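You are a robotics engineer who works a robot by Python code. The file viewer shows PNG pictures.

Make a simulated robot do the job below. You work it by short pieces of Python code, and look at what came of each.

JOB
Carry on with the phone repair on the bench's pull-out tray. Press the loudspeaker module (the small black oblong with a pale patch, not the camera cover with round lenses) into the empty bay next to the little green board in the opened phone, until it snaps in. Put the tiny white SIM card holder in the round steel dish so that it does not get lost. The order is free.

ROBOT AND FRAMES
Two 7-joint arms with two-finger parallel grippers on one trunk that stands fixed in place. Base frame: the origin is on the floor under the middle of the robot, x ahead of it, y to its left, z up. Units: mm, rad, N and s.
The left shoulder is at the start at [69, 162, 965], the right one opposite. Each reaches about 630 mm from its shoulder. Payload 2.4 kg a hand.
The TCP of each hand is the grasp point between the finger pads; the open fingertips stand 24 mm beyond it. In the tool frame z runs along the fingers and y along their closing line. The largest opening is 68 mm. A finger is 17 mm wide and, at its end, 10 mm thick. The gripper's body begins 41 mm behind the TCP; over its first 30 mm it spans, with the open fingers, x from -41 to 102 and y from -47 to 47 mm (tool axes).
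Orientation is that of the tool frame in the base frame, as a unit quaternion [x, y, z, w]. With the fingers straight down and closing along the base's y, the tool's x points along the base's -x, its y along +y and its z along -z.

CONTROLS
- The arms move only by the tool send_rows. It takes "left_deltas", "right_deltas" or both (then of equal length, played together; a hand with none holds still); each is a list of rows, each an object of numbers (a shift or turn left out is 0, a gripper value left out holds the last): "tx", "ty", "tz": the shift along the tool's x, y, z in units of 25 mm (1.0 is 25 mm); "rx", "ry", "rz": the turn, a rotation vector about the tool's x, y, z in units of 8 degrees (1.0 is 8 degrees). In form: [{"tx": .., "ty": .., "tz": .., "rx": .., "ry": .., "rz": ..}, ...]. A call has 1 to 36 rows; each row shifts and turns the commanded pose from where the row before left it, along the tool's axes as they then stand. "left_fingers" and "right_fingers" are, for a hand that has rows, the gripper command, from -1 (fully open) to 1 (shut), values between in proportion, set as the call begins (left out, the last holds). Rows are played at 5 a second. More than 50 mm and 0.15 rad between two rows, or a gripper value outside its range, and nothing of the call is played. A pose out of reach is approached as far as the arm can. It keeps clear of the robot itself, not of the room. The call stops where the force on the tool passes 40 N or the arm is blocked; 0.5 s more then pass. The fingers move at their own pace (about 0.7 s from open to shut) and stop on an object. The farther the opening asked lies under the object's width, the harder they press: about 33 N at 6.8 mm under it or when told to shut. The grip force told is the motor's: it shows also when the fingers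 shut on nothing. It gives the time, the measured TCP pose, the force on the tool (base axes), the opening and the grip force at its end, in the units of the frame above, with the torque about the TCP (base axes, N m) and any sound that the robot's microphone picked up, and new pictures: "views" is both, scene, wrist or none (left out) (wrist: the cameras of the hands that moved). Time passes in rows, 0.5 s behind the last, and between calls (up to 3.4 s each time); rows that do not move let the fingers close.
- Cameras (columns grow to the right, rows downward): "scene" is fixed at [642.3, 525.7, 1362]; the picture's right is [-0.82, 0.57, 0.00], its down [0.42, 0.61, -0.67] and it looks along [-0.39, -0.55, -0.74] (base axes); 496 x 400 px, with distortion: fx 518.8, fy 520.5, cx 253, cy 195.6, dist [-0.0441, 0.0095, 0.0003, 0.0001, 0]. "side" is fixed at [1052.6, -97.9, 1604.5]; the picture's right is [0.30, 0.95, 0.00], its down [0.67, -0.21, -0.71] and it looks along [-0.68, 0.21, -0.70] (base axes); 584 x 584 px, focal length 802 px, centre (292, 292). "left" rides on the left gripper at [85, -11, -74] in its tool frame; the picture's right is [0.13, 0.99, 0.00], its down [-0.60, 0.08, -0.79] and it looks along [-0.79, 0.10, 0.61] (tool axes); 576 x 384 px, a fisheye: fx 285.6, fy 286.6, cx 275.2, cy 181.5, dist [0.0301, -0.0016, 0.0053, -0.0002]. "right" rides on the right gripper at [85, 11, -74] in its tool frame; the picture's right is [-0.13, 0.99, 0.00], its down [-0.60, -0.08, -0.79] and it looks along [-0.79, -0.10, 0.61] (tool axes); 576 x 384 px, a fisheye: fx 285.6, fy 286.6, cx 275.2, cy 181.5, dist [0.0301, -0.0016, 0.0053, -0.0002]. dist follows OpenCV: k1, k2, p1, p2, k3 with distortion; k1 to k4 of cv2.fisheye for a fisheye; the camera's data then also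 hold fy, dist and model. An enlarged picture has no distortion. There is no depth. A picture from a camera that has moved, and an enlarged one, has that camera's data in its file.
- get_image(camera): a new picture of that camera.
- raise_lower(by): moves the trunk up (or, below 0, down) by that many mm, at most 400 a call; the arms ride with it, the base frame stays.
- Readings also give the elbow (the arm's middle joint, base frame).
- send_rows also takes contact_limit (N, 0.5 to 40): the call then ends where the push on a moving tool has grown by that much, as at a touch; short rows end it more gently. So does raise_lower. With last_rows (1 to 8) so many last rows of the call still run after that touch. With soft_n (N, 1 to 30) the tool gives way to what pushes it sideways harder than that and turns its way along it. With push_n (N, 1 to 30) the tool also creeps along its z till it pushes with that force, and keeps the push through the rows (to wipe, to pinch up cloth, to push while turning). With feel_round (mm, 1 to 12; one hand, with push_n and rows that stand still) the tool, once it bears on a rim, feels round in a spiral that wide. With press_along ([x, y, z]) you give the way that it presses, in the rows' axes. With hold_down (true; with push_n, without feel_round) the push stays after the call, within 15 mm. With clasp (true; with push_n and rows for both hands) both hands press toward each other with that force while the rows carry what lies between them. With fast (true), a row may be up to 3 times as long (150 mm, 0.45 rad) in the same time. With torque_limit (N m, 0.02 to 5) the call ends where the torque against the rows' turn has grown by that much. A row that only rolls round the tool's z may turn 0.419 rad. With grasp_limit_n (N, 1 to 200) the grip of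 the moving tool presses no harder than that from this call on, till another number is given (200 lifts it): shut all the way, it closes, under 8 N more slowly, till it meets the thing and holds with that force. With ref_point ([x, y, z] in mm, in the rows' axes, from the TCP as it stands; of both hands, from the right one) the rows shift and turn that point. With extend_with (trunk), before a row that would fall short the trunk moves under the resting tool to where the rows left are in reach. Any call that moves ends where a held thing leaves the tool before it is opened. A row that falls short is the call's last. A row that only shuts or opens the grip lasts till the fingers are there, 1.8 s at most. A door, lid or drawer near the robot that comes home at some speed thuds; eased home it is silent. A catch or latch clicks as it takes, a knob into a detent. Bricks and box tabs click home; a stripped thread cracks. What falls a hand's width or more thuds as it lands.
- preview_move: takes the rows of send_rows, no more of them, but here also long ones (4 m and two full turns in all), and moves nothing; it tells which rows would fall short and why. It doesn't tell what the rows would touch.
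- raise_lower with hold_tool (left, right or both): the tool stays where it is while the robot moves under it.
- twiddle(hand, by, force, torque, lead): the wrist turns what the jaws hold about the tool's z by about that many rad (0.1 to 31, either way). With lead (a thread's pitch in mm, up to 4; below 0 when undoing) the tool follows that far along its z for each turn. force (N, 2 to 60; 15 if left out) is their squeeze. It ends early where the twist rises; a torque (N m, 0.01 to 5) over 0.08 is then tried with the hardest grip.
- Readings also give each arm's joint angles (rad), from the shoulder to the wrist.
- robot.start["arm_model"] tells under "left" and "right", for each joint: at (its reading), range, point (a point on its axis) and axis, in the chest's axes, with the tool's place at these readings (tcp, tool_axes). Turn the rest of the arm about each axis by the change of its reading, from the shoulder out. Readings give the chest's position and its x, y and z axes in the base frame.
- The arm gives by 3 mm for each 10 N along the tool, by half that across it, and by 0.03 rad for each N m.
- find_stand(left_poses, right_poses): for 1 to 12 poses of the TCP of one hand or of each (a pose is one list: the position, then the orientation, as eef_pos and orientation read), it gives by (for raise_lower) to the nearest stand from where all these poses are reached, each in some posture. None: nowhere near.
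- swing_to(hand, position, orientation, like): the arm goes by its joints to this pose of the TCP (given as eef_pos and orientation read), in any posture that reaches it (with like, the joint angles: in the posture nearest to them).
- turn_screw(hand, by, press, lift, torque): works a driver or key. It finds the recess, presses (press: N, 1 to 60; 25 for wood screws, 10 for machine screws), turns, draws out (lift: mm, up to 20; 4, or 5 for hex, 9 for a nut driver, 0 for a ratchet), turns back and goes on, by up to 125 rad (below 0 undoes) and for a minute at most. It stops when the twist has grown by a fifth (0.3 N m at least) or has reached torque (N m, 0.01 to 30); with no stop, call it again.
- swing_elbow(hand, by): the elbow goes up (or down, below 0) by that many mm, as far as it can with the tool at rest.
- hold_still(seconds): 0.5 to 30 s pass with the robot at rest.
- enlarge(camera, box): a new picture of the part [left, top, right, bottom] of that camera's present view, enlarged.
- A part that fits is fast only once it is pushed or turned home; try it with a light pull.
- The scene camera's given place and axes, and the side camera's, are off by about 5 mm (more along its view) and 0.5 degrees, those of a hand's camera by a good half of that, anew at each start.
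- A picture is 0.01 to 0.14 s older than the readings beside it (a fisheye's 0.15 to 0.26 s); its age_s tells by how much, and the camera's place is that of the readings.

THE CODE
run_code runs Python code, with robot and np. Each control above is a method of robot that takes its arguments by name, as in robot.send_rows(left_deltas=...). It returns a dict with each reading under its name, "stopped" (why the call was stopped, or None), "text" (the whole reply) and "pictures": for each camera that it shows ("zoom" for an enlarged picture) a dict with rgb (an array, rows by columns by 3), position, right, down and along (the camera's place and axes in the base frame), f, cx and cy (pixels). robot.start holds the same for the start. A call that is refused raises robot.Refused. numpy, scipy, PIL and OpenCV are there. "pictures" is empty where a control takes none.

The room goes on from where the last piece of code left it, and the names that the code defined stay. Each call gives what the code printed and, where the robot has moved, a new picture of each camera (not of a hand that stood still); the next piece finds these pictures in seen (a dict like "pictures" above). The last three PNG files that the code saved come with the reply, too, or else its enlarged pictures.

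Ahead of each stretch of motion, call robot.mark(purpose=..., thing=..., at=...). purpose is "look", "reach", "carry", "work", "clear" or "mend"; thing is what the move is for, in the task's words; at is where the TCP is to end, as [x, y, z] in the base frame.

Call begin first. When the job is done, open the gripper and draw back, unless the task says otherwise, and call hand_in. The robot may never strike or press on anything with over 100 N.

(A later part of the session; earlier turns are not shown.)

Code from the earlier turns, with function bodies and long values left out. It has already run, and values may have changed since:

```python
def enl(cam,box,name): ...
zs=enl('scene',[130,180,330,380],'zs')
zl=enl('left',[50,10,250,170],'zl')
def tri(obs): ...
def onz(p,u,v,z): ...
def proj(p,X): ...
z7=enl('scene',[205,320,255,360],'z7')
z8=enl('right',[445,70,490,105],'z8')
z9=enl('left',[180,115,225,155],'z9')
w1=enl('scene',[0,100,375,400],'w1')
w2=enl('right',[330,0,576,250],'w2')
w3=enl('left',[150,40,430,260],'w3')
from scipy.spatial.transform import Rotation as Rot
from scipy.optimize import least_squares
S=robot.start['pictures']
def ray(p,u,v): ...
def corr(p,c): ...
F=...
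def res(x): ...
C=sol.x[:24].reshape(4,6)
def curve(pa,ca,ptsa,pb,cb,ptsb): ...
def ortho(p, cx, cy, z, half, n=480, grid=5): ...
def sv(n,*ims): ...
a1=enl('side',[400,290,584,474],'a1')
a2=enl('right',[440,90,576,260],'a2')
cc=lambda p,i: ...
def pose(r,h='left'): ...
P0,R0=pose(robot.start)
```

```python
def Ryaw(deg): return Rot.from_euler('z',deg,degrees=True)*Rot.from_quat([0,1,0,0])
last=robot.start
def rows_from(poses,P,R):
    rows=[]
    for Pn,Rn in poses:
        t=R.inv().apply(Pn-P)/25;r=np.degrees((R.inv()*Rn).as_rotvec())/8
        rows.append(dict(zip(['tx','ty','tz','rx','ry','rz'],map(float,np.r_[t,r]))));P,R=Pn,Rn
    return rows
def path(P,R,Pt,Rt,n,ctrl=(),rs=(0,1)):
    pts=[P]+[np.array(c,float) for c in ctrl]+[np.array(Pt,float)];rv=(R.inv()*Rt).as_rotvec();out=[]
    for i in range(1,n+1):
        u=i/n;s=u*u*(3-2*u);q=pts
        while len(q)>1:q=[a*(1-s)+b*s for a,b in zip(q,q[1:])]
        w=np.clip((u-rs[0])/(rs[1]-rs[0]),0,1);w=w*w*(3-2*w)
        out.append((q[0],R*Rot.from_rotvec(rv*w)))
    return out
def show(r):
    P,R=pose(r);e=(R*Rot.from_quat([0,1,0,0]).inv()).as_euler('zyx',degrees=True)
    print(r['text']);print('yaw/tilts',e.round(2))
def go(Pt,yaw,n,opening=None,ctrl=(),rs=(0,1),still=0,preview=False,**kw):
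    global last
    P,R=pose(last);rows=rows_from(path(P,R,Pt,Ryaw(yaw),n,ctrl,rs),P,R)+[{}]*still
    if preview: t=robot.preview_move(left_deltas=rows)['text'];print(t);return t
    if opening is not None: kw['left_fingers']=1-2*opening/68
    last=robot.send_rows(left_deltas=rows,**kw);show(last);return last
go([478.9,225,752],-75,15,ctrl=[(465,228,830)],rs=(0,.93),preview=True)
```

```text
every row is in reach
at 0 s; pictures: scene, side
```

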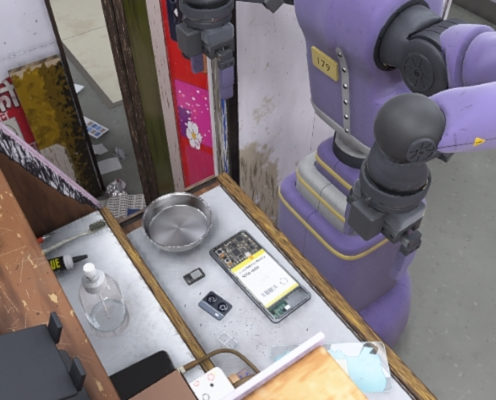

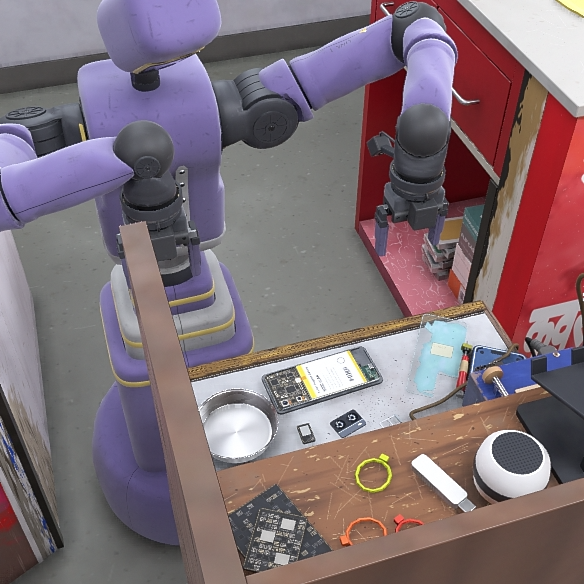

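```python
robot.mark(purpose='reach',thing='SIM card holder',at=[478.9,225,725.5])
r1=go([478.9,225,752],-75,15,opening=24,ctrl=[(465,222,830)],rs=(0,.93))
h1=enl('left',[200,50,360,180],'h1')
h2=enl('right',[435,60,515,130],'h2')
```

```text
time: 4.1
left_eef_pos: [477.1, 224.0, 753.9]
left_orientation: [0.61, 0.793, -0.001, 0.0]
left_wrist_force: [-1.0, -0.2, 0.2]
left_ft_torque: [0.01, 0.01, 0.02]
left_opening: 24.0
left_grip_force: 0.1
left_joint angles: [-1.063, 2.552, 0.766, 1.208, 2.079, -1.105, -0.922]
left_elbow: [275.1, 280.6, 1009.0]
right_eef_pos: [326.0, -35.2, 934.2]
right_orientation: [0.001, 1.0, 0.0, 0.0]
right_wrist_force: [0.2, 0.0, -0.5]
right_ft_torque: [-0.02, 0.01, 0.01]
right_opening: 67.9
right_grip_force: 0.2
right_joint angles: [2.084, 0.461, -1.346, 1.894, -1.185, 1.812, -1.628]
right_elbow: [280.8, -245.0, 1037.5]
left joints allow a turn about the tool's z of: [2.094, -3.84]
trunk travel left (down, up): [-181.0, 668.0]
chest position: [55.0, 0.2, 967.4]
chest axes: [[0.9785, -0.0002, -0.2062], [0.0, 1.0, -0.0009], [0.2062, 0.0008, 0.9785]]
yaw/tilts [-7.514e+01  7.000e-02 -9.000e-02]
h1 (576, 576, 3) {'position': array([442.8, 304.9, 828.4]), 'right': array([ 0.9258,  0.3781, -0.0021]), 'down': array([ 0.2312, -0.5615,  0.7945]), 'along': array([ 0.2993, -0.736 , -0.6073]), 'f': 936.3, 'cx': 269.6, 'cy': 526.8, 'age_s': 0.169}
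h2 (576, 576, 3) {'position': array([ 240.8,  -24.1, 1008.2]), 'right': array([ 1.302e-01,  9.915e-01, -2.000e-04]), 'down': array([ 0.6039, -0.0792,  0.7932]), 'along': array([ 0.7865, -0.1033, -0.6089]), 'f': 1074.4, 'cx': -672.7, 'cy': 710.9, 'age_s': 0.242}
at 4 s; pictures: scene, left, side, h1.png, h2.png
```

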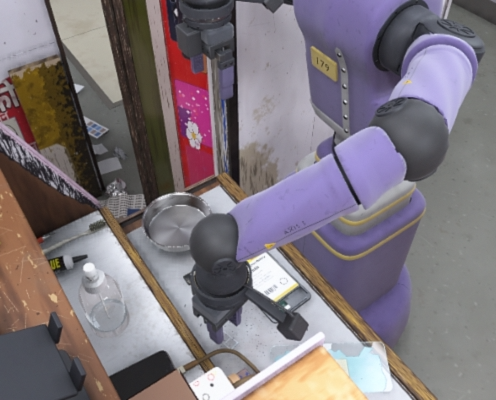

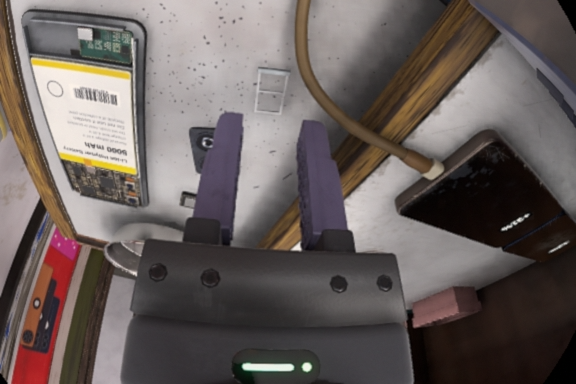

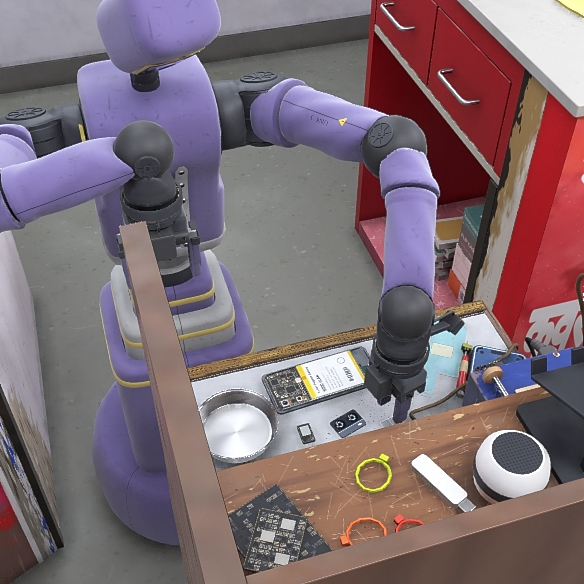

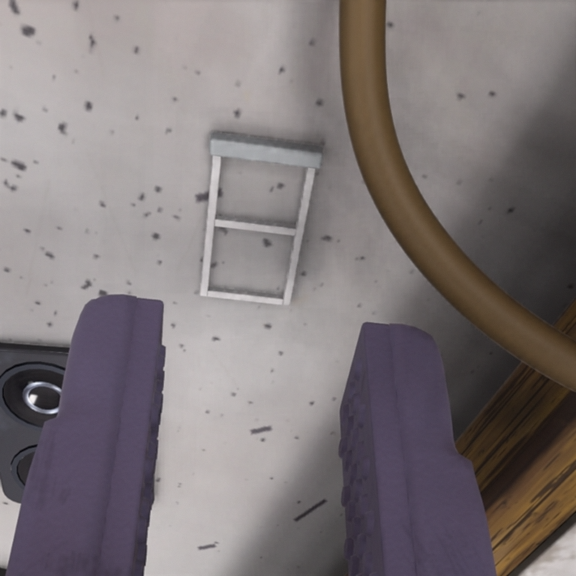

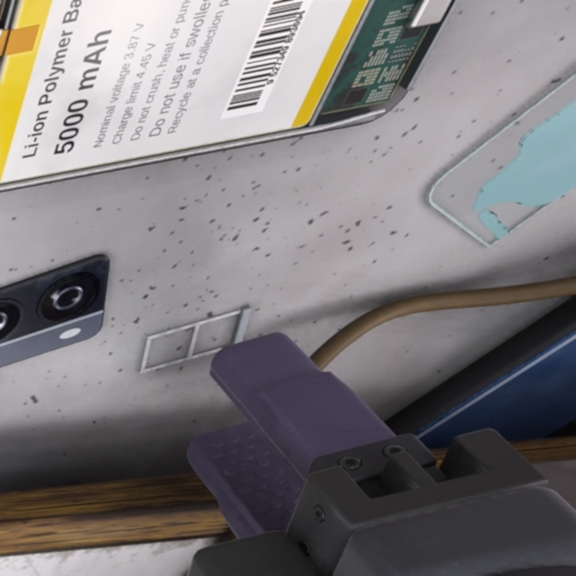

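```python
g=robot.get_image(camera='left');print(g['text'],g.keys())
h3=enl('left',[15,0,155,140],'h3')
h4=enl('left',[235,55,315,125],'h4')
h5=enl('scene',[190,295,270,365],'h5')
print(seen['left']['position'])
```

```text
taken dict_keys(['stopped', 'text', 'taken', 'pictures'])
h3 (576, 576, 3) {'position': array([442.8, 304.9, 828.4]), 'right': array([ 0.9258,  0.3781, -0.0021]), 'down': array([ 0.2312, -0.5615,  0.7945]), 'along': array([ 0.2993, -0.736 , -0.6073]), 'f': 552.8, 'cx': 823.5, 'cy': 616.7, 'age_s': 0.169}
h4 (576, 576, 3) {'position': array([442.8, 304.9, 828.4]), 'right': array([ 0.9258,  0.3781, -0.0021]), 'down': array([ 0.2312, -0.5615,  0.7945]), 'along': array([ 0.2993, -0.736 , -0.6073]), 'f': 1921.4, 'cx': 289.1, 'cy': 932.9, 'age_s': 0.169}
h5 (394, 496, 3) {'position': array([ 642.3,  525.7, 1362. ]), 'right': array([-0.8203,  0.572 ,  0.    ]), 'down': array([ 0.4224,  0.6058, -0.6743]), 'along': array([-0.3857, -0.5531, -0.7385]), 'f': 2901.8, 'cx': 377.2, 'cy': -555.1, 'age_s': 0.076}
[442.8 304.9 828.4]
at 4 s; pictures: h3.png, h4.png, h5.png
```

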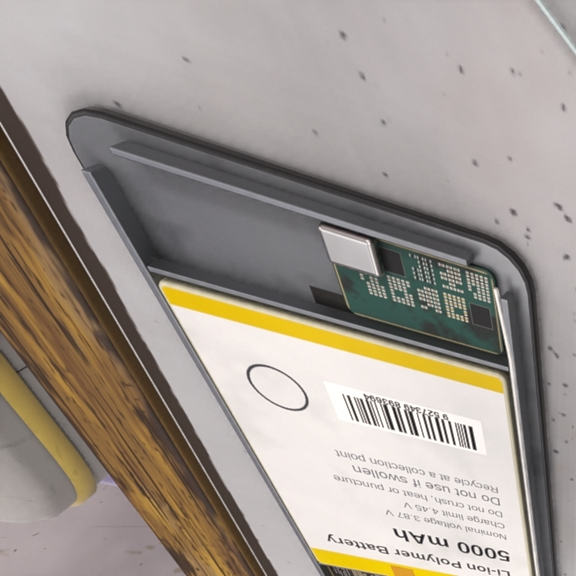

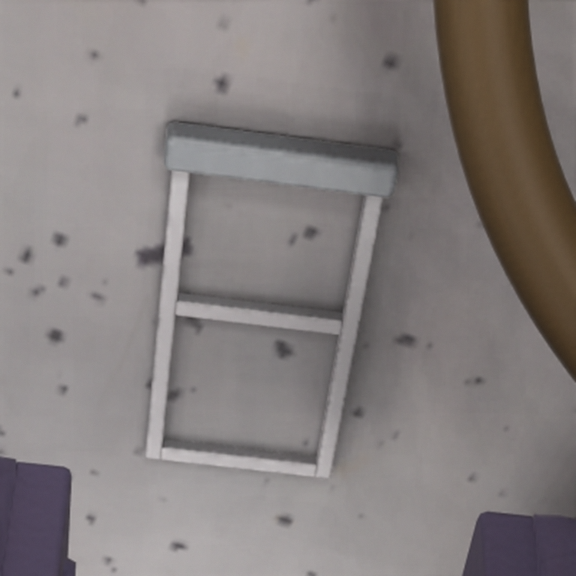

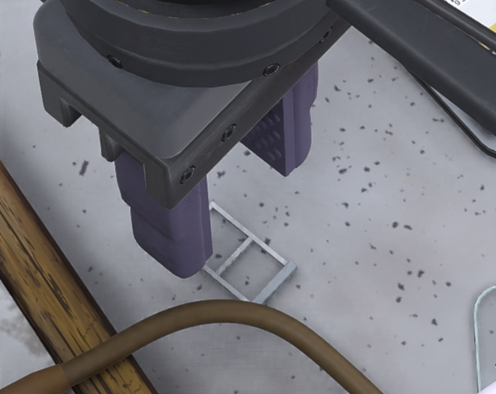

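```python
def corr(p,c):
    q=dict(p);B=np.c_[p['right'],p['down'],p['along']];N=B@Rot.from_rotvec(c[3:]).as_matrix()
    q['position']=p['position']+B@c[:3]
    for i,k in enumerate(('right','down','along')):q[k]=N[:,i]
    return q
F['circle'].append((2,h3,278,387));F['usb'].append((2,h3,349,250))
F['simA'].append((2,h4,168,307));F['simB'].append((2,h4,349,328));F['simC'].append((2,h4,154,452));F['simD'].append((2,h4,324,471))
F['lens2'].append((2,h1,42,398))
P1,R1=pose(r1)
FT=[(2,h4,70,468,P1,R1,-1,24),(2,h4,481,513,P1,R1,1,24),(2,z9,207,89,P0,R0,-1,68),(0,h5,286,176,P1,R1,-1,24),(0,h5,212,256,P1,R1,1,24)]
def BA():
    global C,PT,fx
    names=list(F);X0=np.array([tri([o[1:] for o in F[n]])[0] for n in names])
    def res(x):
        C=x[:24].reshape(4,6);f=x[24:27];X=x[27:].reshape(-1,3);r=[]
        for i in range(4):
            s=1 if i<2 else .55
            r+=list(C[i,:3]/(4*s))+list(C[i,3:]/(0.006*s))
        for n,P in zip(names,X):
            for c,p,u,v in F[n]:
                r+=list((proj(corr(p,C[c]),P)-[u,v])/1.5)
        for c,p,u,v,P,R,s,op in FT:
            r+=list((proj(corr(p,C[c]),P+R.apply([f[0],s*(op/2+f[1]),f[2]]))-[u,v])/3)
        r+=[(f[0]-8)/2,f[1]/.7,(f[2]-24)/.7]
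        i=names.index('simA')
        for k in(1,2,3): r.append((X[i,2]-X[i+k,2])/0.1)
        return np.array(r)
    sol=least_squares(res,np.r_[np.zeros(24),8,0,24,X0.ravel()],x_scale='jac',loss='soft_l1')
    C=sol.x[:24].reshape(4,6);fx=sol.x[24:27];print(C.round(4),fx,sol.cost,np.abs(sol.fun).max())
    PT=dict(zip(names,sol.x[27:].reshape(-1,3)))
    for n in names:print(n,PT[n].round(1))
np.set_printoptions(suppress=True)
BA()
for n in 'ABCD':print(R1.inv().apply(PT['sim'+n]-P1).round(2))
zs_=PT['simA'][2]
sv('o1',*[ortho(cc(p,i),478,227,zs_,22) for p,i in[(h4,2),(z8,3),(z7,0)]])
```

```text
[[-0.9226 -2.5019  2.7824  0.0057  0.0039 -0.0004]
 [ 1.5326  1.3173  1.8213 -0.005   0.0018 -0.0033]
 [ 3.4272 -2.7573 -0.8237 -0.0028 -0.0021 -0.0075]
 [ 0.094   0.37   -4.7404  0.0023 -0.0009  0.0007]] [ 9.56798623  0.84190721 23.98613466] 27.662122527671386 3.836395921847185
p1 [447.7 105.5 707.5]
p3 [462.7 117.3 707.7]
patch [455.2 111.4 707.7]
circle [355.8 197.8 710.5]
usb [377.1 235.7 709.6]
simA [468.2 225.8 704. ]
simB [481.2 229.4 704. ]
simC [471.6 212.7 704. ]
simD [484.7 216.4 704. ]
lens1 [457.3 160.2 704.8]
lens2 [452.  180.2 705.6]
pcam [405.2  98.9 710.3]
plug [554.1 245.5 744.3]
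[ 4.06 -8.02 49.92]
[ 4.21  5.43 49.86]
[-9.39 -8.16 49.95]
[-9.29  5.49 49.89]
at 4 s; pictures: o1.png
```

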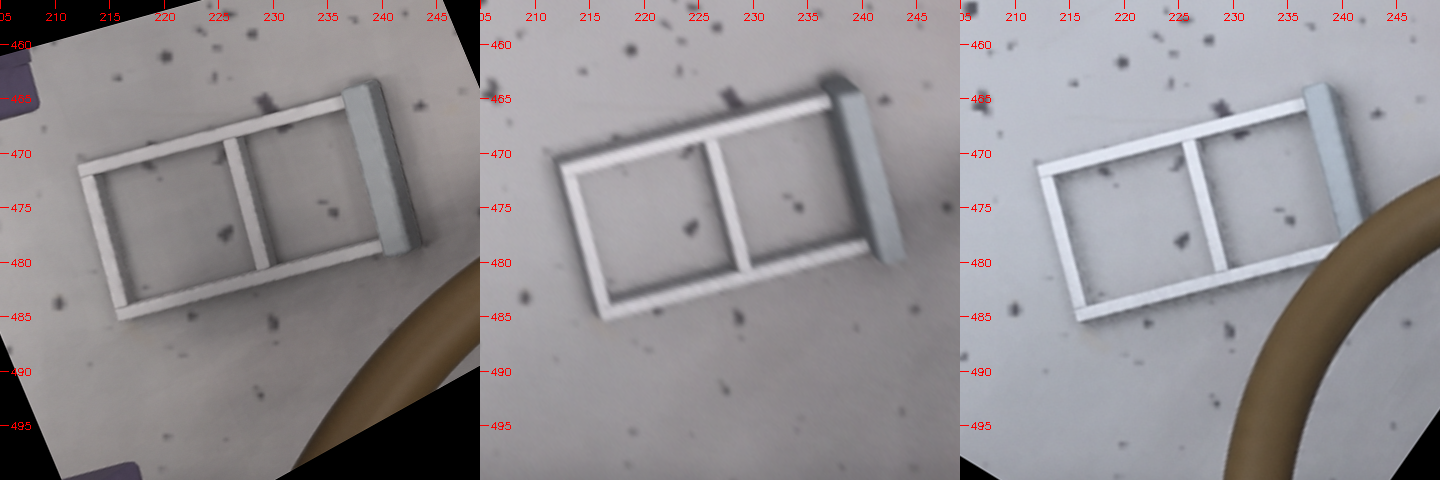

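```python
r2=go([475.3,225.6,732.5],-75.4,6,contact_limit=4)
h6=enl('left',[235,70,315,140],'h6')
P2,R2=pose(r2)
for n in 'ABCD':print(R2.inv().apply(PT['sim'+n]-P2).round(2),proj(cc(h6,2),PT['sim'+n]).round())
```

```text
time: 5.7
left_eef_pos: [475.3, 226.0, 731.2]
left_orientation: [0.61, 0.793, 0.002, -0.002]
left_wrist_force: [-0.5, -0.2, -0.1]
left_ft_torque: [-0.01, 0.0, 0.02]
left_opening: 24.0
left_grip_force: 0.1
left_joint angles: [-1.121, 2.559, 0.757, 1.192, 2.061, -1.052, -0.92]
left_elbow: [275.4, 279.0, 997.0]
right_eef_pos: [326.1, -35.2, 934.2]
right_orientation: [0.001, 1.0, 0.0, 0.0]
right_wrist_force: [-0.5, 0.4, -0.2]
right_ft_torque: [0.0, 0.02, -0.01]
right_opening: 67.9
right_grip_force: 0.1
right_joint angles: [2.084, 0.461, -1.346, 1.894, -1.185, 1.812, -1.628]
right_elbow: [280.8, -245.0, 1037.5]
left joints allow a turn about the tool's z of: [2.094, -3.84]
trunk travel left (down, up): [-181.0, 668.0]
chest position: [55.1, 0.2, 967.4]
chest axes: [[0.9785, -0.0002, -0.2063], [0.0, 1.0, -0.0009], [0.2063, 0.0008, 0.9785]]
yaw/tilts [-75.14   0.04   0.32]
h6 (576, 576, 3) {'position': array([440.7, 305.6, 804.8]), 'right': array([0.9256, 0.3786, 0.0025]), 'down': array([ 0.2297, -0.5665,  0.7914]), 'along': array([ 0.3011, -0.7319, -0.6112]), 'f': 1950.4, 'cx': 289.1, 'cy': 830.3, 'age_s': 0.191}
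[ 1.46 -6.89 27.22] [169. 439.]
[ 1.6   6.56 27.18] [370. 459.]
[-12.    -7.03  27.15] [152. 582.]
[-11.9    6.62  27.13] [340. 599.]
at 6 s; pictures: scene, left, side, h6.png
```

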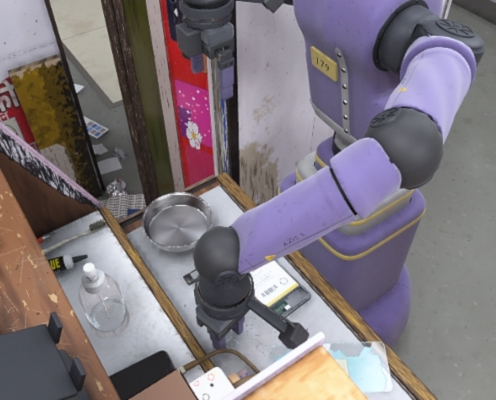

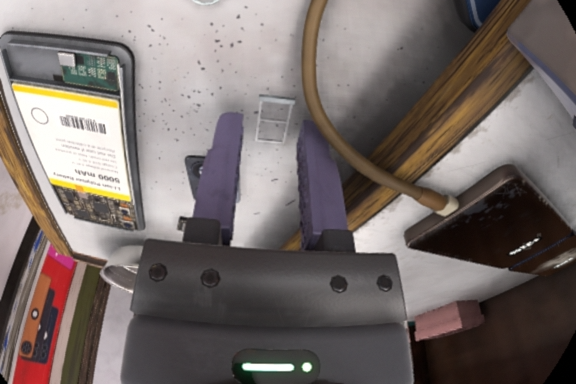

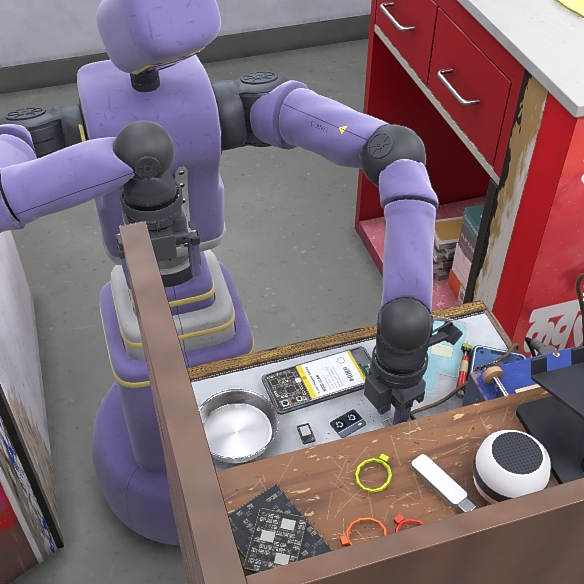

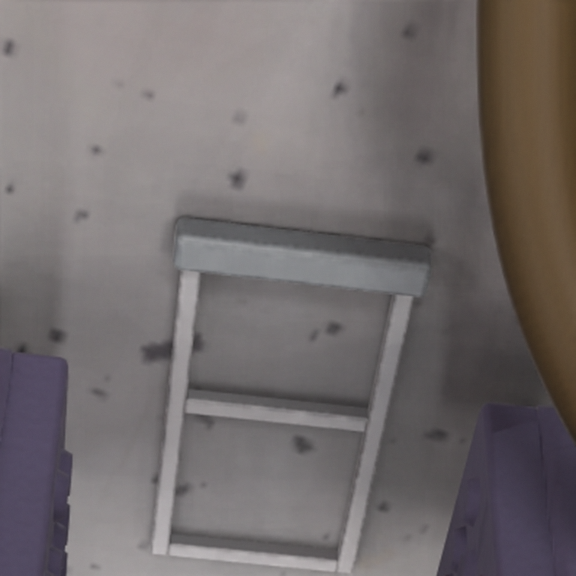

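```python
h7=enl('left',[235,70,315,140],'h7')
h8=enl('scene',[190,295,270,365],'h8')
h9=enl('right',[445,70,490,105],'h9')
for s in(-1,1):
  for sx in (-1,1):
    X=P2+R2.apply([sx*fx[0],s*(12+fx[1]),24]);X1=P1+R1.apply([sx*fx[0],s*(12+fx[1]),24]);print(s,sx,proj(cc(h8,0),X).round(),proj(cc(h9,3),X).round(),'before',proj(cc(h5,0),X1).round(),proj(cc(h2,3),X1).round())
```

```text
h7 (576, 576, 3) {'position': array([440.7, 305.6, 804.8]), 'right': array([0.9256, 0.3786, 0.0025]), 'down': array([ 0.2297, -0.5665,  0.7914]), 'along': array([ 0.3011, -0.7319, -0.6112]), 'f': 1950.4, 'cx': 289.1, 'cy': 830.3, 'age_s': 0.191}
h8 (394, 496, 3) {'position': array([ 642.3,  525.7, 1362. ]), 'right': array([-0.8203,  0.572 ,  0.    ]), 'down': array([ 0.4224,  0.6058, -0.6743]), 'along': array([-0.3857, -0.5531, -0.7385]), 'f': 2901.8, 'cx': 377.2, 'cy': -555.1, 'age_s': 0.099}
h9 (576, 576, 3) {'position': array([ 240.9,  -24.1, 1008.2]), 'right': array([ 0.1302,  0.9915, -0.0002]), 'down': array([ 0.6038, -0.0792,  0.7932]), 'along': array([ 0.7865, -0.1033, -0.6089]), 'f': 2023.9, 'cx': -1385.5, 'cy': 1106.1, 'age_s': 0.231}
-1 -1 [235. 187.] [192. 380.] before [221. 138.] [190. 375.]
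-1 1 [293. 233.] [327. 341.] before [280. 185.] [264. 354.]
1 -1 [164. 260.] [165. 500.] before [148. 212.] [173. 438.]
1 1 [222. 307.] [292. 465.] before [208. 260.] [243. 419.]
at 6 s; pictures: h7.png, h8.png, h9.png
```

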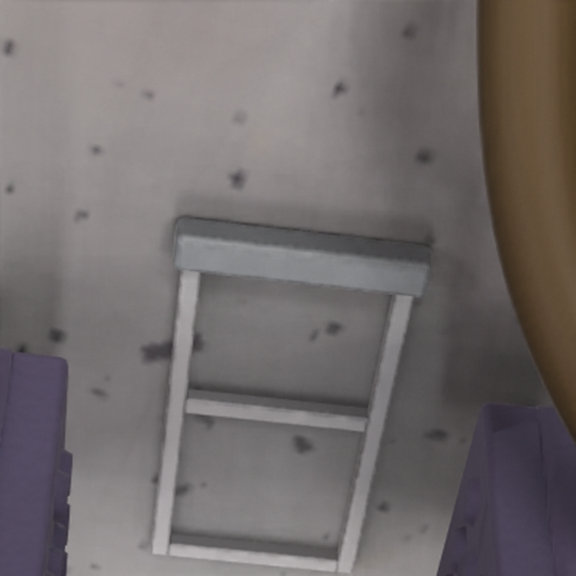

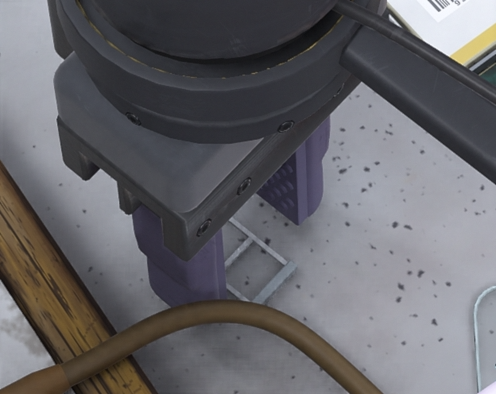

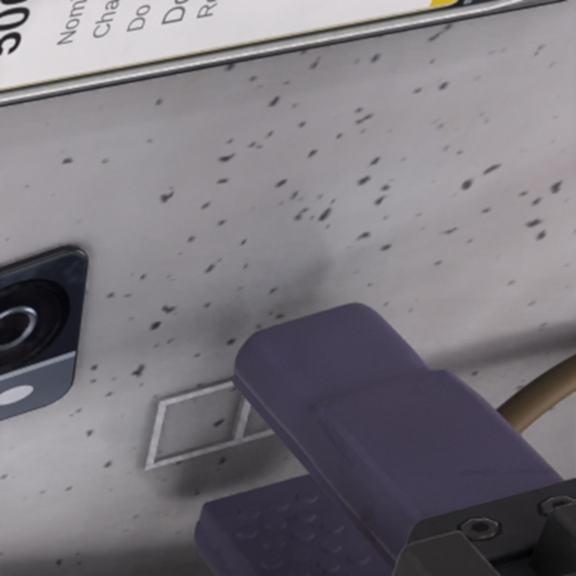

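```python
last=r3=robot.send_rows(left_deltas=[{'tz':1.2/25}]*3+[{'tz':0.6/25}]*13,contact_limit=2.0);show(last)
h10=enl('left',[235,70,315,140],'h10')
h11=enl('right',[445,70,490,105],'h11')
```

```text
time: 8.6
left_eef_pos: [472.9, 226.7, 724.3]
left_orientation: [0.609, 0.793, 0.002, -0.001]
left_wrist_force: [0.6, 0.2, -0.3]
left_ft_torque: [0.02, 0.02, -0.01]
left_opening: 23.9
left_grip_force: 0.2
left_joint angles: [-1.131, 2.555, 0.752, 1.206, 2.053, -1.031, -0.909]
left_elbow: [275.6, 278.7, 992.4]
right_eef_pos: [326.1, -35.1, 934.2]
right_orientation: [0.001, 1.0, 0.0, 0.0]
right_wrist_force: [0.3, -0.2, 0.1]
right_ft_torque: [-0.01, 0.0, 0.02]
right_opening: 67.9
right_grip_force: 0.1
right_joint angles: [2.084, 0.461, -1.346, 1.894, -1.185, 1.812, -1.628]
right_elbow: [280.8, -245.0, 1037.5]
left joints allow a turn about the tool's z of: [2.094, -3.84]
trunk travel left (down, up): [-181.0, 668.0]
chest position: [55.1, 0.3, 967.4]
chest axes: [[0.9785, -0.0001, -0.2063], [-0.0001, 1.0, -0.0009], [0.2063, 0.0009, 0.9785]]
stopped in row 12 (left hand): the force on the tool changed by as much as was asked; the commanded pose now lies on the row's line, as far along as the tool got
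yaw/tilts [-75.05  -0.05   0.25]
h10 (576, 576, 3) {'position': array([439.3, 307.8, 797.7]), 'right': array([0.9255, 0.3789, 0.003 ]), 'down': array([ 0.2295, -0.567 ,  0.7911]), 'along': array([ 0.3015, -0.7314, -0.6117]), 'f': 1950.4, 'cx': 289.1, 'cy': 830.3, 'age_s': 0.196}
h11 (576, 576, 3) {'position': array([ 240.9,  -24. , 1008.2]), 'right': array([ 0.1302,  0.9915, -0.0003]), 'down': array([ 0.6039, -0.079 ,  0.7932]), 'along': array([ 0.7864, -0.1033, -0.609 ]), 'f': 2023.9, 'cx': -1385.5, 'cy': 1106.1, 'age_s': 0.236}
at 9 s; pictures: scene, left, side, h10.png, h11.png
```

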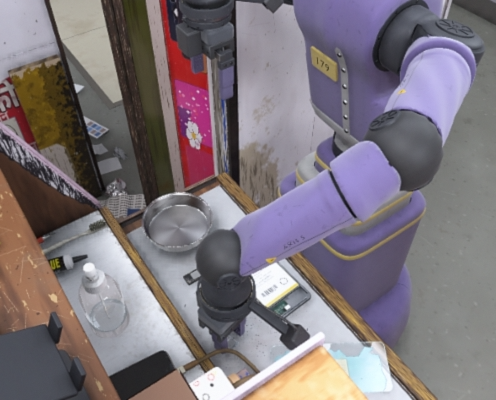

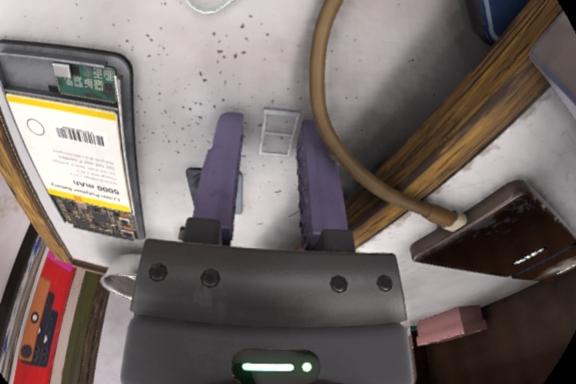

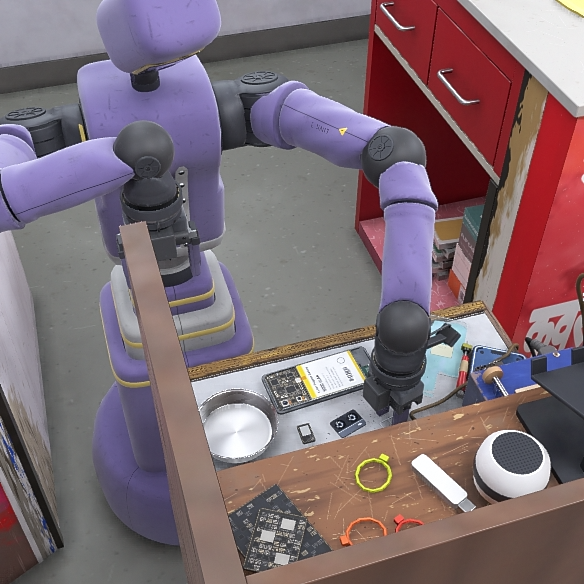

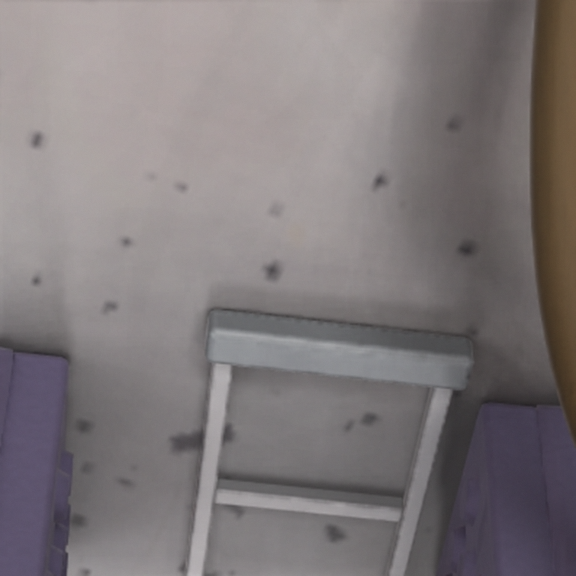

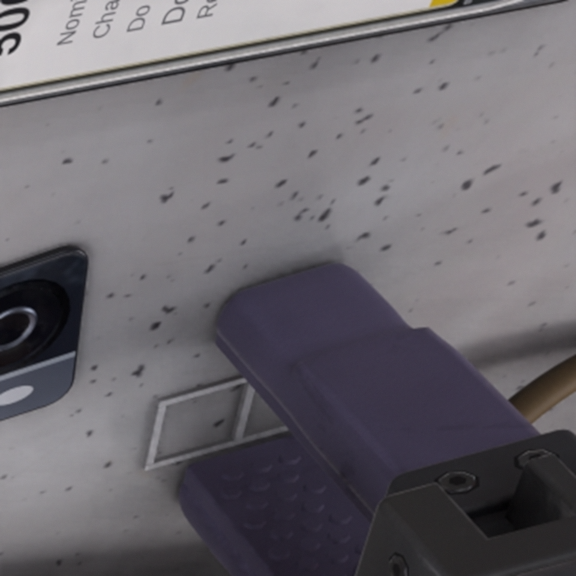

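```python
last=r4=robot.send_rows(left_deltas=[{'tz':0.4/25}]+[{}]*4,left_fingers=1,grasp_limit_n=8);show(last)
h12=enl('left',[235,90,315,165],'h12')
h13=enl('right',[445,70,490,105],'h13')
```

```text
time: 11.2
left_eef_pos: [473.2, 226.8, 724.2]
left_orientation: [0.61, 0.792, 0.0, -0.001]
left_wrist_force: [2.3, 0.5, 2.7]
left_mean force: [-0.26, -0.22, 0.57]
left_ft_torque: [-0.04, -0.02, 0.0]
left_opening: 14.3
left_grip_force: 8.8
left_joint angles: [-1.134, 2.555, 0.756, 1.199, 2.056, -1.033, -0.915]
left_elbow: [275.6, 278.7, 992.4]
right_eef_pos: [326.1, -35.3, 934.2]
right_orientation: [0.001, 1.0, 0.0, 0.001]
right_wrist_force: [0.0, 0.2, -0.7]
right_mean force: [0.02, 0.11, 0.01]
right_ft_torque: [0.03, 0.0, -0.05]
right_opening: 67.9
right_grip_force: 0.0
right_joint angles: [2.084, 0.461, -1.346, 1.894, -1.187, 1.812, -1.628]
right_elbow: [280.8, -245.0, 1037.5]
left joints allow a turn about the tool's z of: [2.094, -3.84]
trunk travel left (down, up): [-181.0, 668.0]
chest position: [54.9, 0.1, 967.5]
chest axes: [[0.9785, -0.0002, -0.2061], [0.0, 1.0, -0.0007], [0.2061, 0.0007, 0.9785]]
yaw/tilts [-75.21   0.09   0.07]
h12 (576, 576, 3) {'position': array([439.8, 306.7, 799.3]), 'right': array([ 0.9255,  0.3787, -0.0001]), 'down': array([ 0.2313, -0.5651,  0.7919]), 'along': array([ 0.2999, -0.7329, -0.6106]), 'f': 1980.4, 'cx': 289.1, 'cy': 673.1, 'age_s': 0.183}
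h13 (576, 576, 3) {'position': array([ 240.9,  -24.3, 1008.2]), 'right': array([ 0.1302,  0.9915, -0.0001]), 'down': array([ 0.6038, -0.0793,  0.7932]), 'along': array([ 0.7865, -0.1032, -0.6089]), 'f': 2023.9, 'cx': -1385.5, 'cy': 1106.1, 'age_s': 0.224}
at 11 s; pictures: scene, left, side, h12.png, h13.png
```

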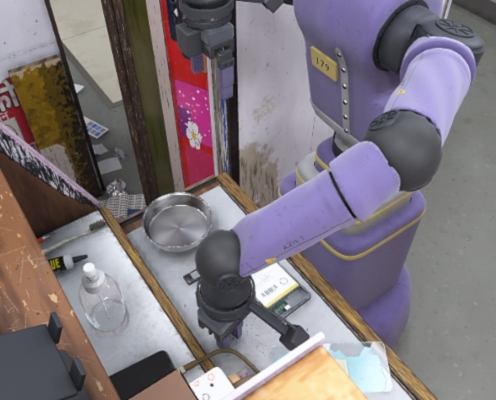

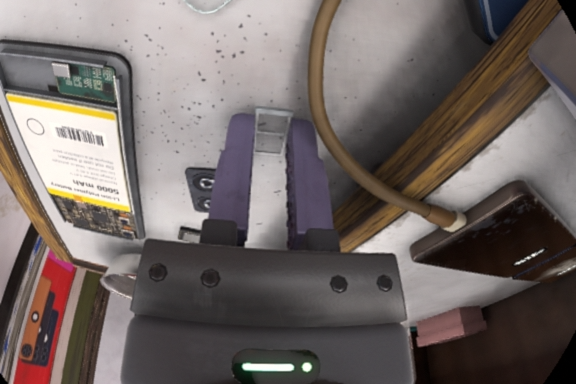

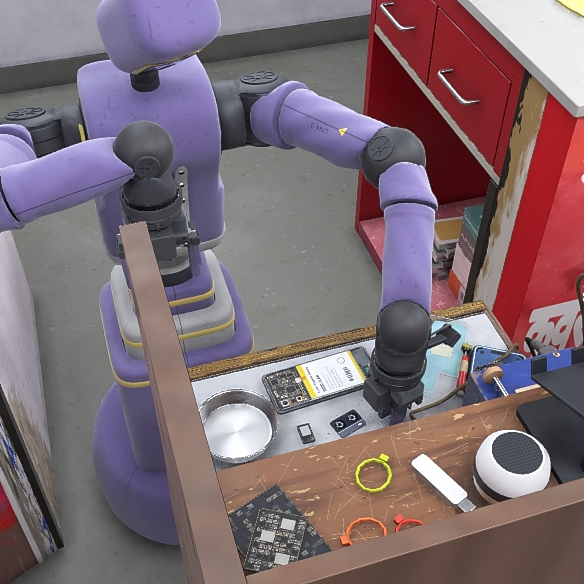

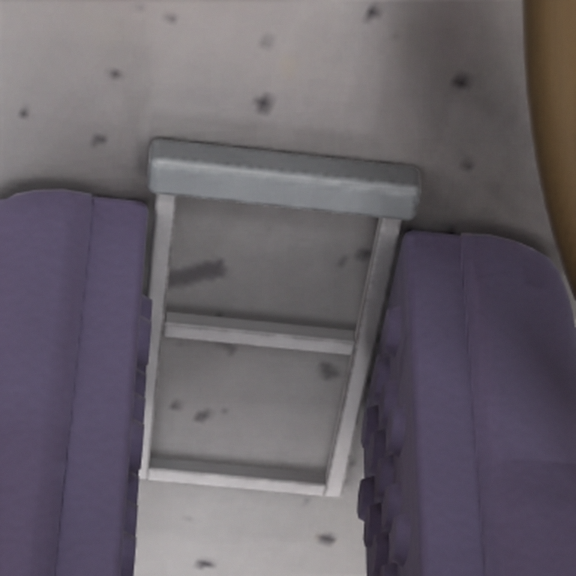

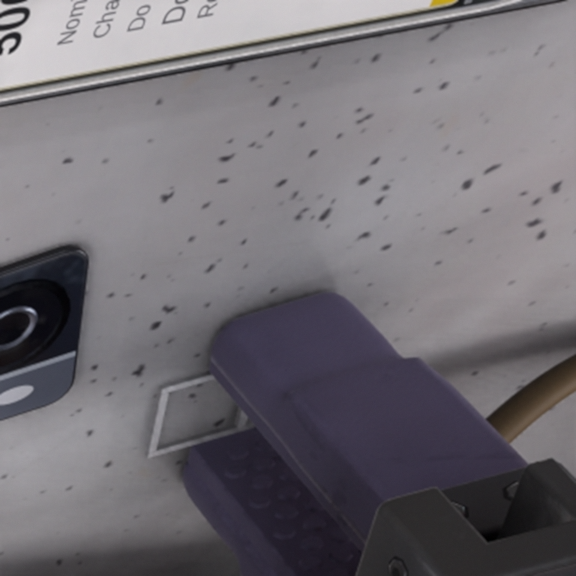

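```python
tgt=[437,25,755];ct=[(471,228,815),(437,22,815)]
for p,_ in path(*pose(last),tgt,Ryaw(-40),16,ct):print(p.round())
t=go(tgt,-40,16,ctrl=ct,rs=(.2,1),preview=True)
if 'every row' in t:
    robot.mark(purpose='carry',thing='SIM card holder to the round steel dish',at=[437,25,733])
    r5=go(tgt,-40,16,ctrl=ct,rs=(.2,1))
    d1=enl('left',[150,0,400,220],'d1');d2=enl('right',[280,35,400,135],'d2');d3=enl('side',[190,370,300,480],'d3')
```

```text
[473. 227. 727.]
[473. 226. 735.]
[472. 222. 747.]
[470. 214. 760.]
[467. 199. 773.]
[464. 179. 784.]
[459. 153. 792.]
[454. 125. 796.]
[449.  97. 796.]
[445.  72. 793.]
[442.  51. 787.]
[439.  37. 779.]
[438.  29. 770.]
[437.  26. 762.]
[437.  25. 757.]
[437.  25. 755.]
left hand would fall short: row 8, 9, 10, 11, 12, 13, 15 (row 8: joint 1, 2 at its end (1 is at the shoulder); short by 17.0 mm and 0.035 rad; another posture of the arm reaches the last pose; with extend_with the robot looks for a place from which the rows are in reach)
at 11 s; pictures: scene, side
```

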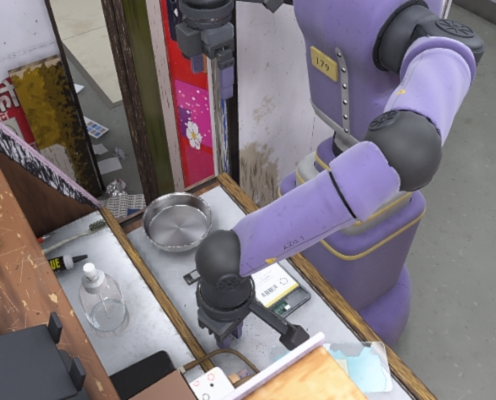

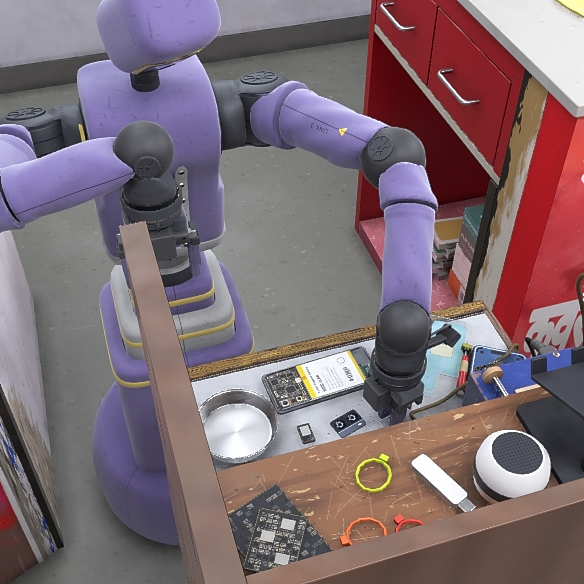

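```python
AM=robot.start['arm_model']['left']
cp=np.array(last['chest position']);CA=np.array(last['chest axes']).T
lo,hi=np.array(AM['range']).T
def fk(q,full=False):
    R=np.eye(3);t=np.zeros(3);pts=[]
    for i in range(7):
        p=np.array(AM['point'][i]);a=np.array(AM['axis'][i]);pts.append(cp+CA@(R@p+t))
        Ri=Rot.from_rotvec(a/np.linalg.norm(a)*(q[i]-AM['at'][i])).as_matrix()
        t=R@(p-Ri@p)+t;R=R@Ri
    P=cp+CA@(R@AM['tcp']+t);Rt=Rot.from_matrix(CA@R@np.array(AM['tool_axes']).T)
    return (P,Rt,pts) if full else (P,Rt)
q0=np.array(last['left_joint angles']);a=fk(q0,True);print(a[0],a[1].as_quat(),np.round(a[2]))
def ik(P,R,qs,w=1e-2):
    def f(q):
        p,r=fk(q);return np.r_[p-P,200*(r*R.inv()).as_rotvec(),w*(q-qs)]
    s=least_squares(f,np.clip(qs,lo+.011,hi-.011),bounds=(lo+.01,hi-.01),max_nfev=60);return s.x,np.linalg.norm(s.fun[:6])
rng=np.random.default_rng(0)
for i in range(25):
    q,e=ik(np.array([437,25,790]),Ryaw(-40),rng.uniform(lo,hi))
    if e<1:print(q.round(2),fk(q,True)[2][3].round())
print('--');go(tgt,-40,32,ctrl=ct,rs=(.2,1),preview=True)
go(tgt,-40,1,preview=True)
go([459,111,740],0,12,ctrl=[(470,200,790)],still=6,preview=True)
print(robot.find_stand(left_poses=[[437,25,733]+list(Ryaw(-40).as_quat()),[459,111,726,0,1,0,0],[356,228,732,0,1,0,0]])['text'])
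```

```text
[469.0734945  224.43448898 726.89934476] [0.60977954 0.79256273 0.00288028 0.00222263] [[ 70. 100. 964.]
 [ 70. 161. 964.]
 [128. 201. 978.]
 [277. 278. 994.]
 [348. 274. 969.]
 [468. 224. 893.]
 [468. 224. 838.]]
[ 1.82  0.29 -1.67  1.35 -1.51  1.49 -2.78] [306. 204. 972.]
[ 1.94  0.27 -1.87  1.35 -1.35  1.36 -2.8 ] [305. 199. 996.]
[ 1.38  0.18 -0.97  1.35  1.04 -1.95  0.25] [296. 182. 886.]
[ 1.41  0.2  -1.03  1.35  1.1  -1.91  0.27] [298. 187. 893.]
[ 1.56  0.26 -1.27  1.35  1.31 -1.76  0.33] [303. 199. 921.]
[ 1.66  0.29 -1.43  1.35  1.44 -1.65  0.35] [305. 204. 942.]
[ 1.47  0.23 -1.12  1.35  1.18 -1.86  0.3 ] [300. 192. 903.]
[ 1.68  0.29 -1.46  1.35 -1.67  1.63 -2.78] [306. 204. 946.]
[ 1.76  0.29 -1.58  1.35 -1.58  1.55 -2.78] [306. 205. 960.]
--
left hand would fall short: row 16, 17, 18, 19, 20, 21, 22, 23, 25, 27, 31 (row 16: joint 1, 2 at its end (1 is at the shoulder); short by 15.0 mm and 0.035 rad; another posture of the arm reaches the last pose; with extend_with the robot looks for a place from which the rows are in reach)
left hand would fall short: row 1 (row 1: joint 1, 2 at its end (1 is at the shoulder); short by 177.0 mm and 0.524 rad; another posture of the arm reaches the last pose; with extend_with the robot looks for a place from which the rows are in reach)
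left hand would fall short: row 8, 9, 10, 11, 12, 13, 14, 15, 16, 17, 18 (row 8: joint 1, 2 at its end (1 is at the shoulder); short by 13.0 mm and 0.105 rad; another posture of the arm reaches the last pose; with extend_with the robot looks for a place from which the rows are in reach)
by: -100.0
at 11 s; pictures: scene, side
```

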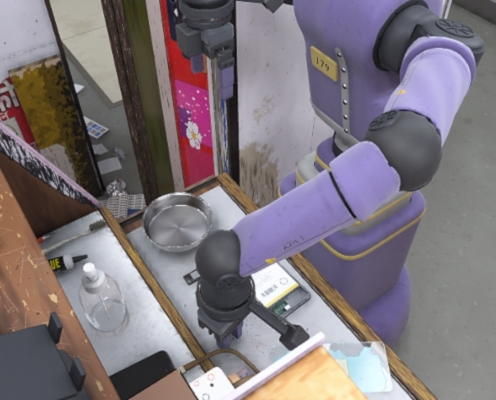

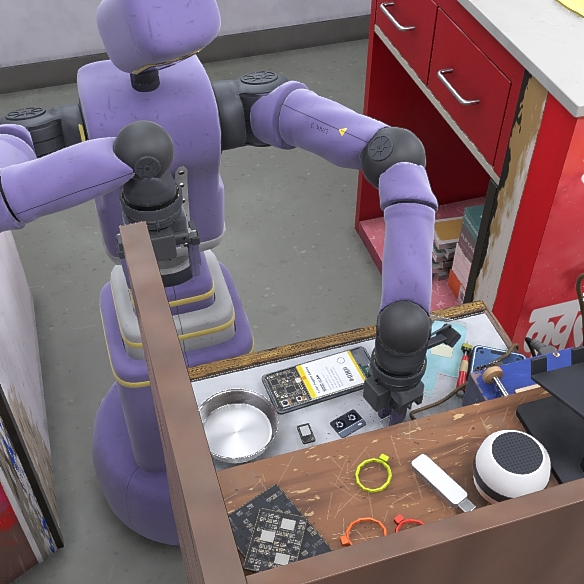

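```python
for ps in ([437,25,733]+list(Ryaw(-40).as_quat()),[437,25,733]+list(Ryaw(-75).as_quat()),[445,35,733]+list(Ryaw(-40).as_quat()),[459,111,726,0,1,0,0],[356,228,732,0,1,0,0]):
    print(np.round(ps,2),robot.find_stand(left_poses=[[float(v) for v in ps]])['text'])
sd=cc(S['side'],1)
print('cabinet floor',onz(sd,357,236,0).round(),onz(sd,405,315,0).round())
for z in(800,900,1000):print('cab top corner',z,onz(sd,575,112,z).round(),onz(sd,465,0,z).round())
print('stool',tri([(cc(S['left'],2),440,197),(cc(w2,3),492,450)]))
def swingcheck(Pa,ya,Pb,yb,like,pr=False):
    qa,e=ik(np.array(Pa),Ryaw(ya),q0,1e-1);qb,e2=ik(np.array(Pb),Ryaw(yb),np.array(like),1e-1)
    A,B=np.array(Pa,float),np.array(Pb,float);D=[];Z=[];T=[];Y=[]
    for s in np.linspace(0,1,13):
        p,r,pts=fk(qa+(qb-qa)*s,True);u=np.clip((p-A)@(B-A)/((B-A)@(B-A)),0,1)
        D.append(np.linalg.norm(p-A-u*(B-A)));Z.append(p[2]);T.append(np.degrees(np.arccos(-r.apply([0,0,1])[2])));Y.append(p[1])
        if pr:print('   ',p.round(),round(T[-1]),'elbow',pts[3].round(),'wrist',pts[5].round(),'cam',(p+r.apply([85,-11,-74])).round())
    print(Pa,Pb,qa.round(2),qb.round(2),'err %.0f %.0f dev %.0f zmin %.0f ymax %.0f tilt %.0f'%(e,e2,max(D),min(Z),max(Y),max(T)))
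for Pa in([465,228,820],[420,240,820],[380,250,820],[340,260,820],[340,220,820]):
    for like in([1.76,.29,-1.58,1.35,1.56,-1.55,.36],[2.1,.24,-2.1,1.35,2,-1.2,.3]):
        swingcheck(Pa,-60,[440,60,810],-40,like)
swingcheck([380,250,820],-60,[440,60,810],-40,[2.1,.24,-2.1,1.35,2,-1.2,.3],True)
```

```text
[437.    25.   733.     0.34   0.94   0.     0.  ] by: -100.0
[437.    25.   733.     0.61   0.79   0.     0.  ] by: -100.0
[445.    35.   733.     0.34   0.94   0.     0.  ] by: -100.0
[459 111 726   0   1   0   0] by: -100.0
[356 228 732   0   1   0   0] by: 0.0
cabinet floor [-650.  645.    0.] [-301.  655.    0.]
cab top corner 800 [ -7. 778. 800.] [-481.  787.  800.]
cab top corner 900 [125. 669. 900.] [-290.  677.  900.]
cab top corner 1000 [ 257.  560. 1000.] [ -98.  567. 1000.]
stool (array([603.7, 663.4, 690.9]), [16.8, 16.8])
[465, 228, 820] [440, 60, 810] [-0.88  2.51  0.76  1.27  2.12 -1.25 -0.66] [ 1.8   0.41 -1.56  1.41  1.59 -1.59  0.31] err 0 0 dev 271 zmin 709 ymax 461 tilt 30
[465, 228, 820] [440, 60, 810] [-0.88  2.51  0.76  1.27  2.12 -1.25 -0.66] [ 2.14  0.32 -2.11  1.41  2.   -1.25  0.23] err 0 0 dev 264 zmin 708 ymax 454 tilt 41
[420, 240, 820] [440, 60, 810] [-0.72  2.35  0.67  1.59  2.04 -1.19 -0.55] [ 1.8   0.41 -1.56  1.41  1.59 -1.59  0.31] err 0 0 dev 190 zmin 721 ymax 407 tilt 31
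[420, 240, 820] [440, 60, 810] [-0.72  2.35  0.67  1.59  2.04 -1.19 -0.55] [ 2.14  0.32 -2.11  1.41  2.   -1.25  0.23] err 0 0 dev 176 zmin 720 ymax 397 tilt 42
[380, 250, 820] [440, 60, 810] [-0.59  2.19  0.61  1.82  1.93 -1.21 -0.45] [ 1.8   0.41 -1.56  1.41  1.59 -1.59  0.31] err 0 0 dev 127 zmin 729 ymax 364 tilt 31
[380, 250, 820] [440, 60, 810] [-0.59  2.19  0.61  1.82  1.93 -1.21 -0.45] [ 2.14  0.32 -2.11  1.41  2.   -1.25  0.23] err 0 0 dev 112 zmin 732 ymax 351 tilt 43
[340, 260, 820] [440, 60, 810] [-0.37  2.07  0.43  2.02  1.87 -1.22 -0.4 ] [ 1.8   0.41 -1.56  1.41  1.59 -1.59  0.31] err 0 0 dev 80 zmin 739 ymax 326 tilt 30
[340, 260, 820] [440, 60, 810] [-0.37  2.07  0.43  2.02  1.87 -1.22 -0.4 ] [ 2.14  0.32 -2.11  1.41  2.   -1.25  0.23] err 0 0 dev 74 zmin 743 ymax 310 tilt 42
[340, 220, 820] [440, 60, 810] [-0.48  2.16  0.55  2.08  1.88 -1.18 -0.25] [ 1.8   0.41 -1.56  1.41  1.59 -1.59  0.31] err 0 0 dev 104 zmin 744 ymax 319 tilt 30
[340, 220, 820] [440, 60, 810] [-0.48  2.16  0.55  2.08  1.88 -1.18 -0.25] [ 2.14  0.32 -2.11  1.41  2.   -1.25  0.23] err 0 0 dev 86 zmin 749 ymax 303 tilt 43
    [380. 250. 820.] 0 elbow [ 192.  347. 1055.] wrist [380. 250. 986.] cam [328. 318. 894.]
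    [368. 307. 827.] 4 elbow [ 152.  371. 1049.] wrist [360. 314. 993.] cam [296. 361. 896.]
    [350. 342. 818.] 9 elbow [ 119.  388. 1028.] wrist [335. 363. 982.] cam [265. 384. 880.]
    [338. 351. 796.] 16 elbow [ 99. 398. 996.] wrist [318. 393. 955.] cam [247. 387. 852.]
    [337. 335. 768.] 25 elbow [ 95. 400. 959.] wrist [314. 400. 919.] cam [243. 370. 820.]
    [348. 299. 745.] 33 elbow [108. 395. 924.] wrist [327. 385. 885.] cam [254. 339. 794.]
    [365. 247. 733.] 39 elbow [135. 383. 898.] wrist [352. 351. 862.] cam [274. 297. 779.]
    [381. 190. 732.] 43 elbow [172. 364. 886.] wrist [383. 302. 854.] cam [297. 250. 778.]
    [394. 135. 740.] 42 elbow [211. 340. 890.] wrist [411. 245. 863.] cam [318. 204. 788.]
    [401.  90. 753.] 38 elbow [248. 312. 910.] wrist [430. 187. 884.] cam [335. 164. 806.]
    [408.  61. 766.] 29 elbow [277. 281. 944.] wrist [440. 134. 912.] cam [347. 134. 828.]
    [420.  51. 783.] 16 elbow [292. 249. 988.] wrist [442.  91. 943.] cam [357. 114. 853.]
    [440.  60. 810.] 0 elbow [ 293.  215. 1036.] wrist [440.  60. 976.] cam [368. 106. 884.]
[380, 250, 820] [440, 60, 810] [-0.59  2.19  0.61  1.82  1.93 -1.21 -0.45] [ 2.14  0.32 -2.11  1.41  2.   -1.25  0.23] err 0 0 dev 112 zmin 732 ymax 351 tilt 43
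at 11 s; pictures: scene, side
```

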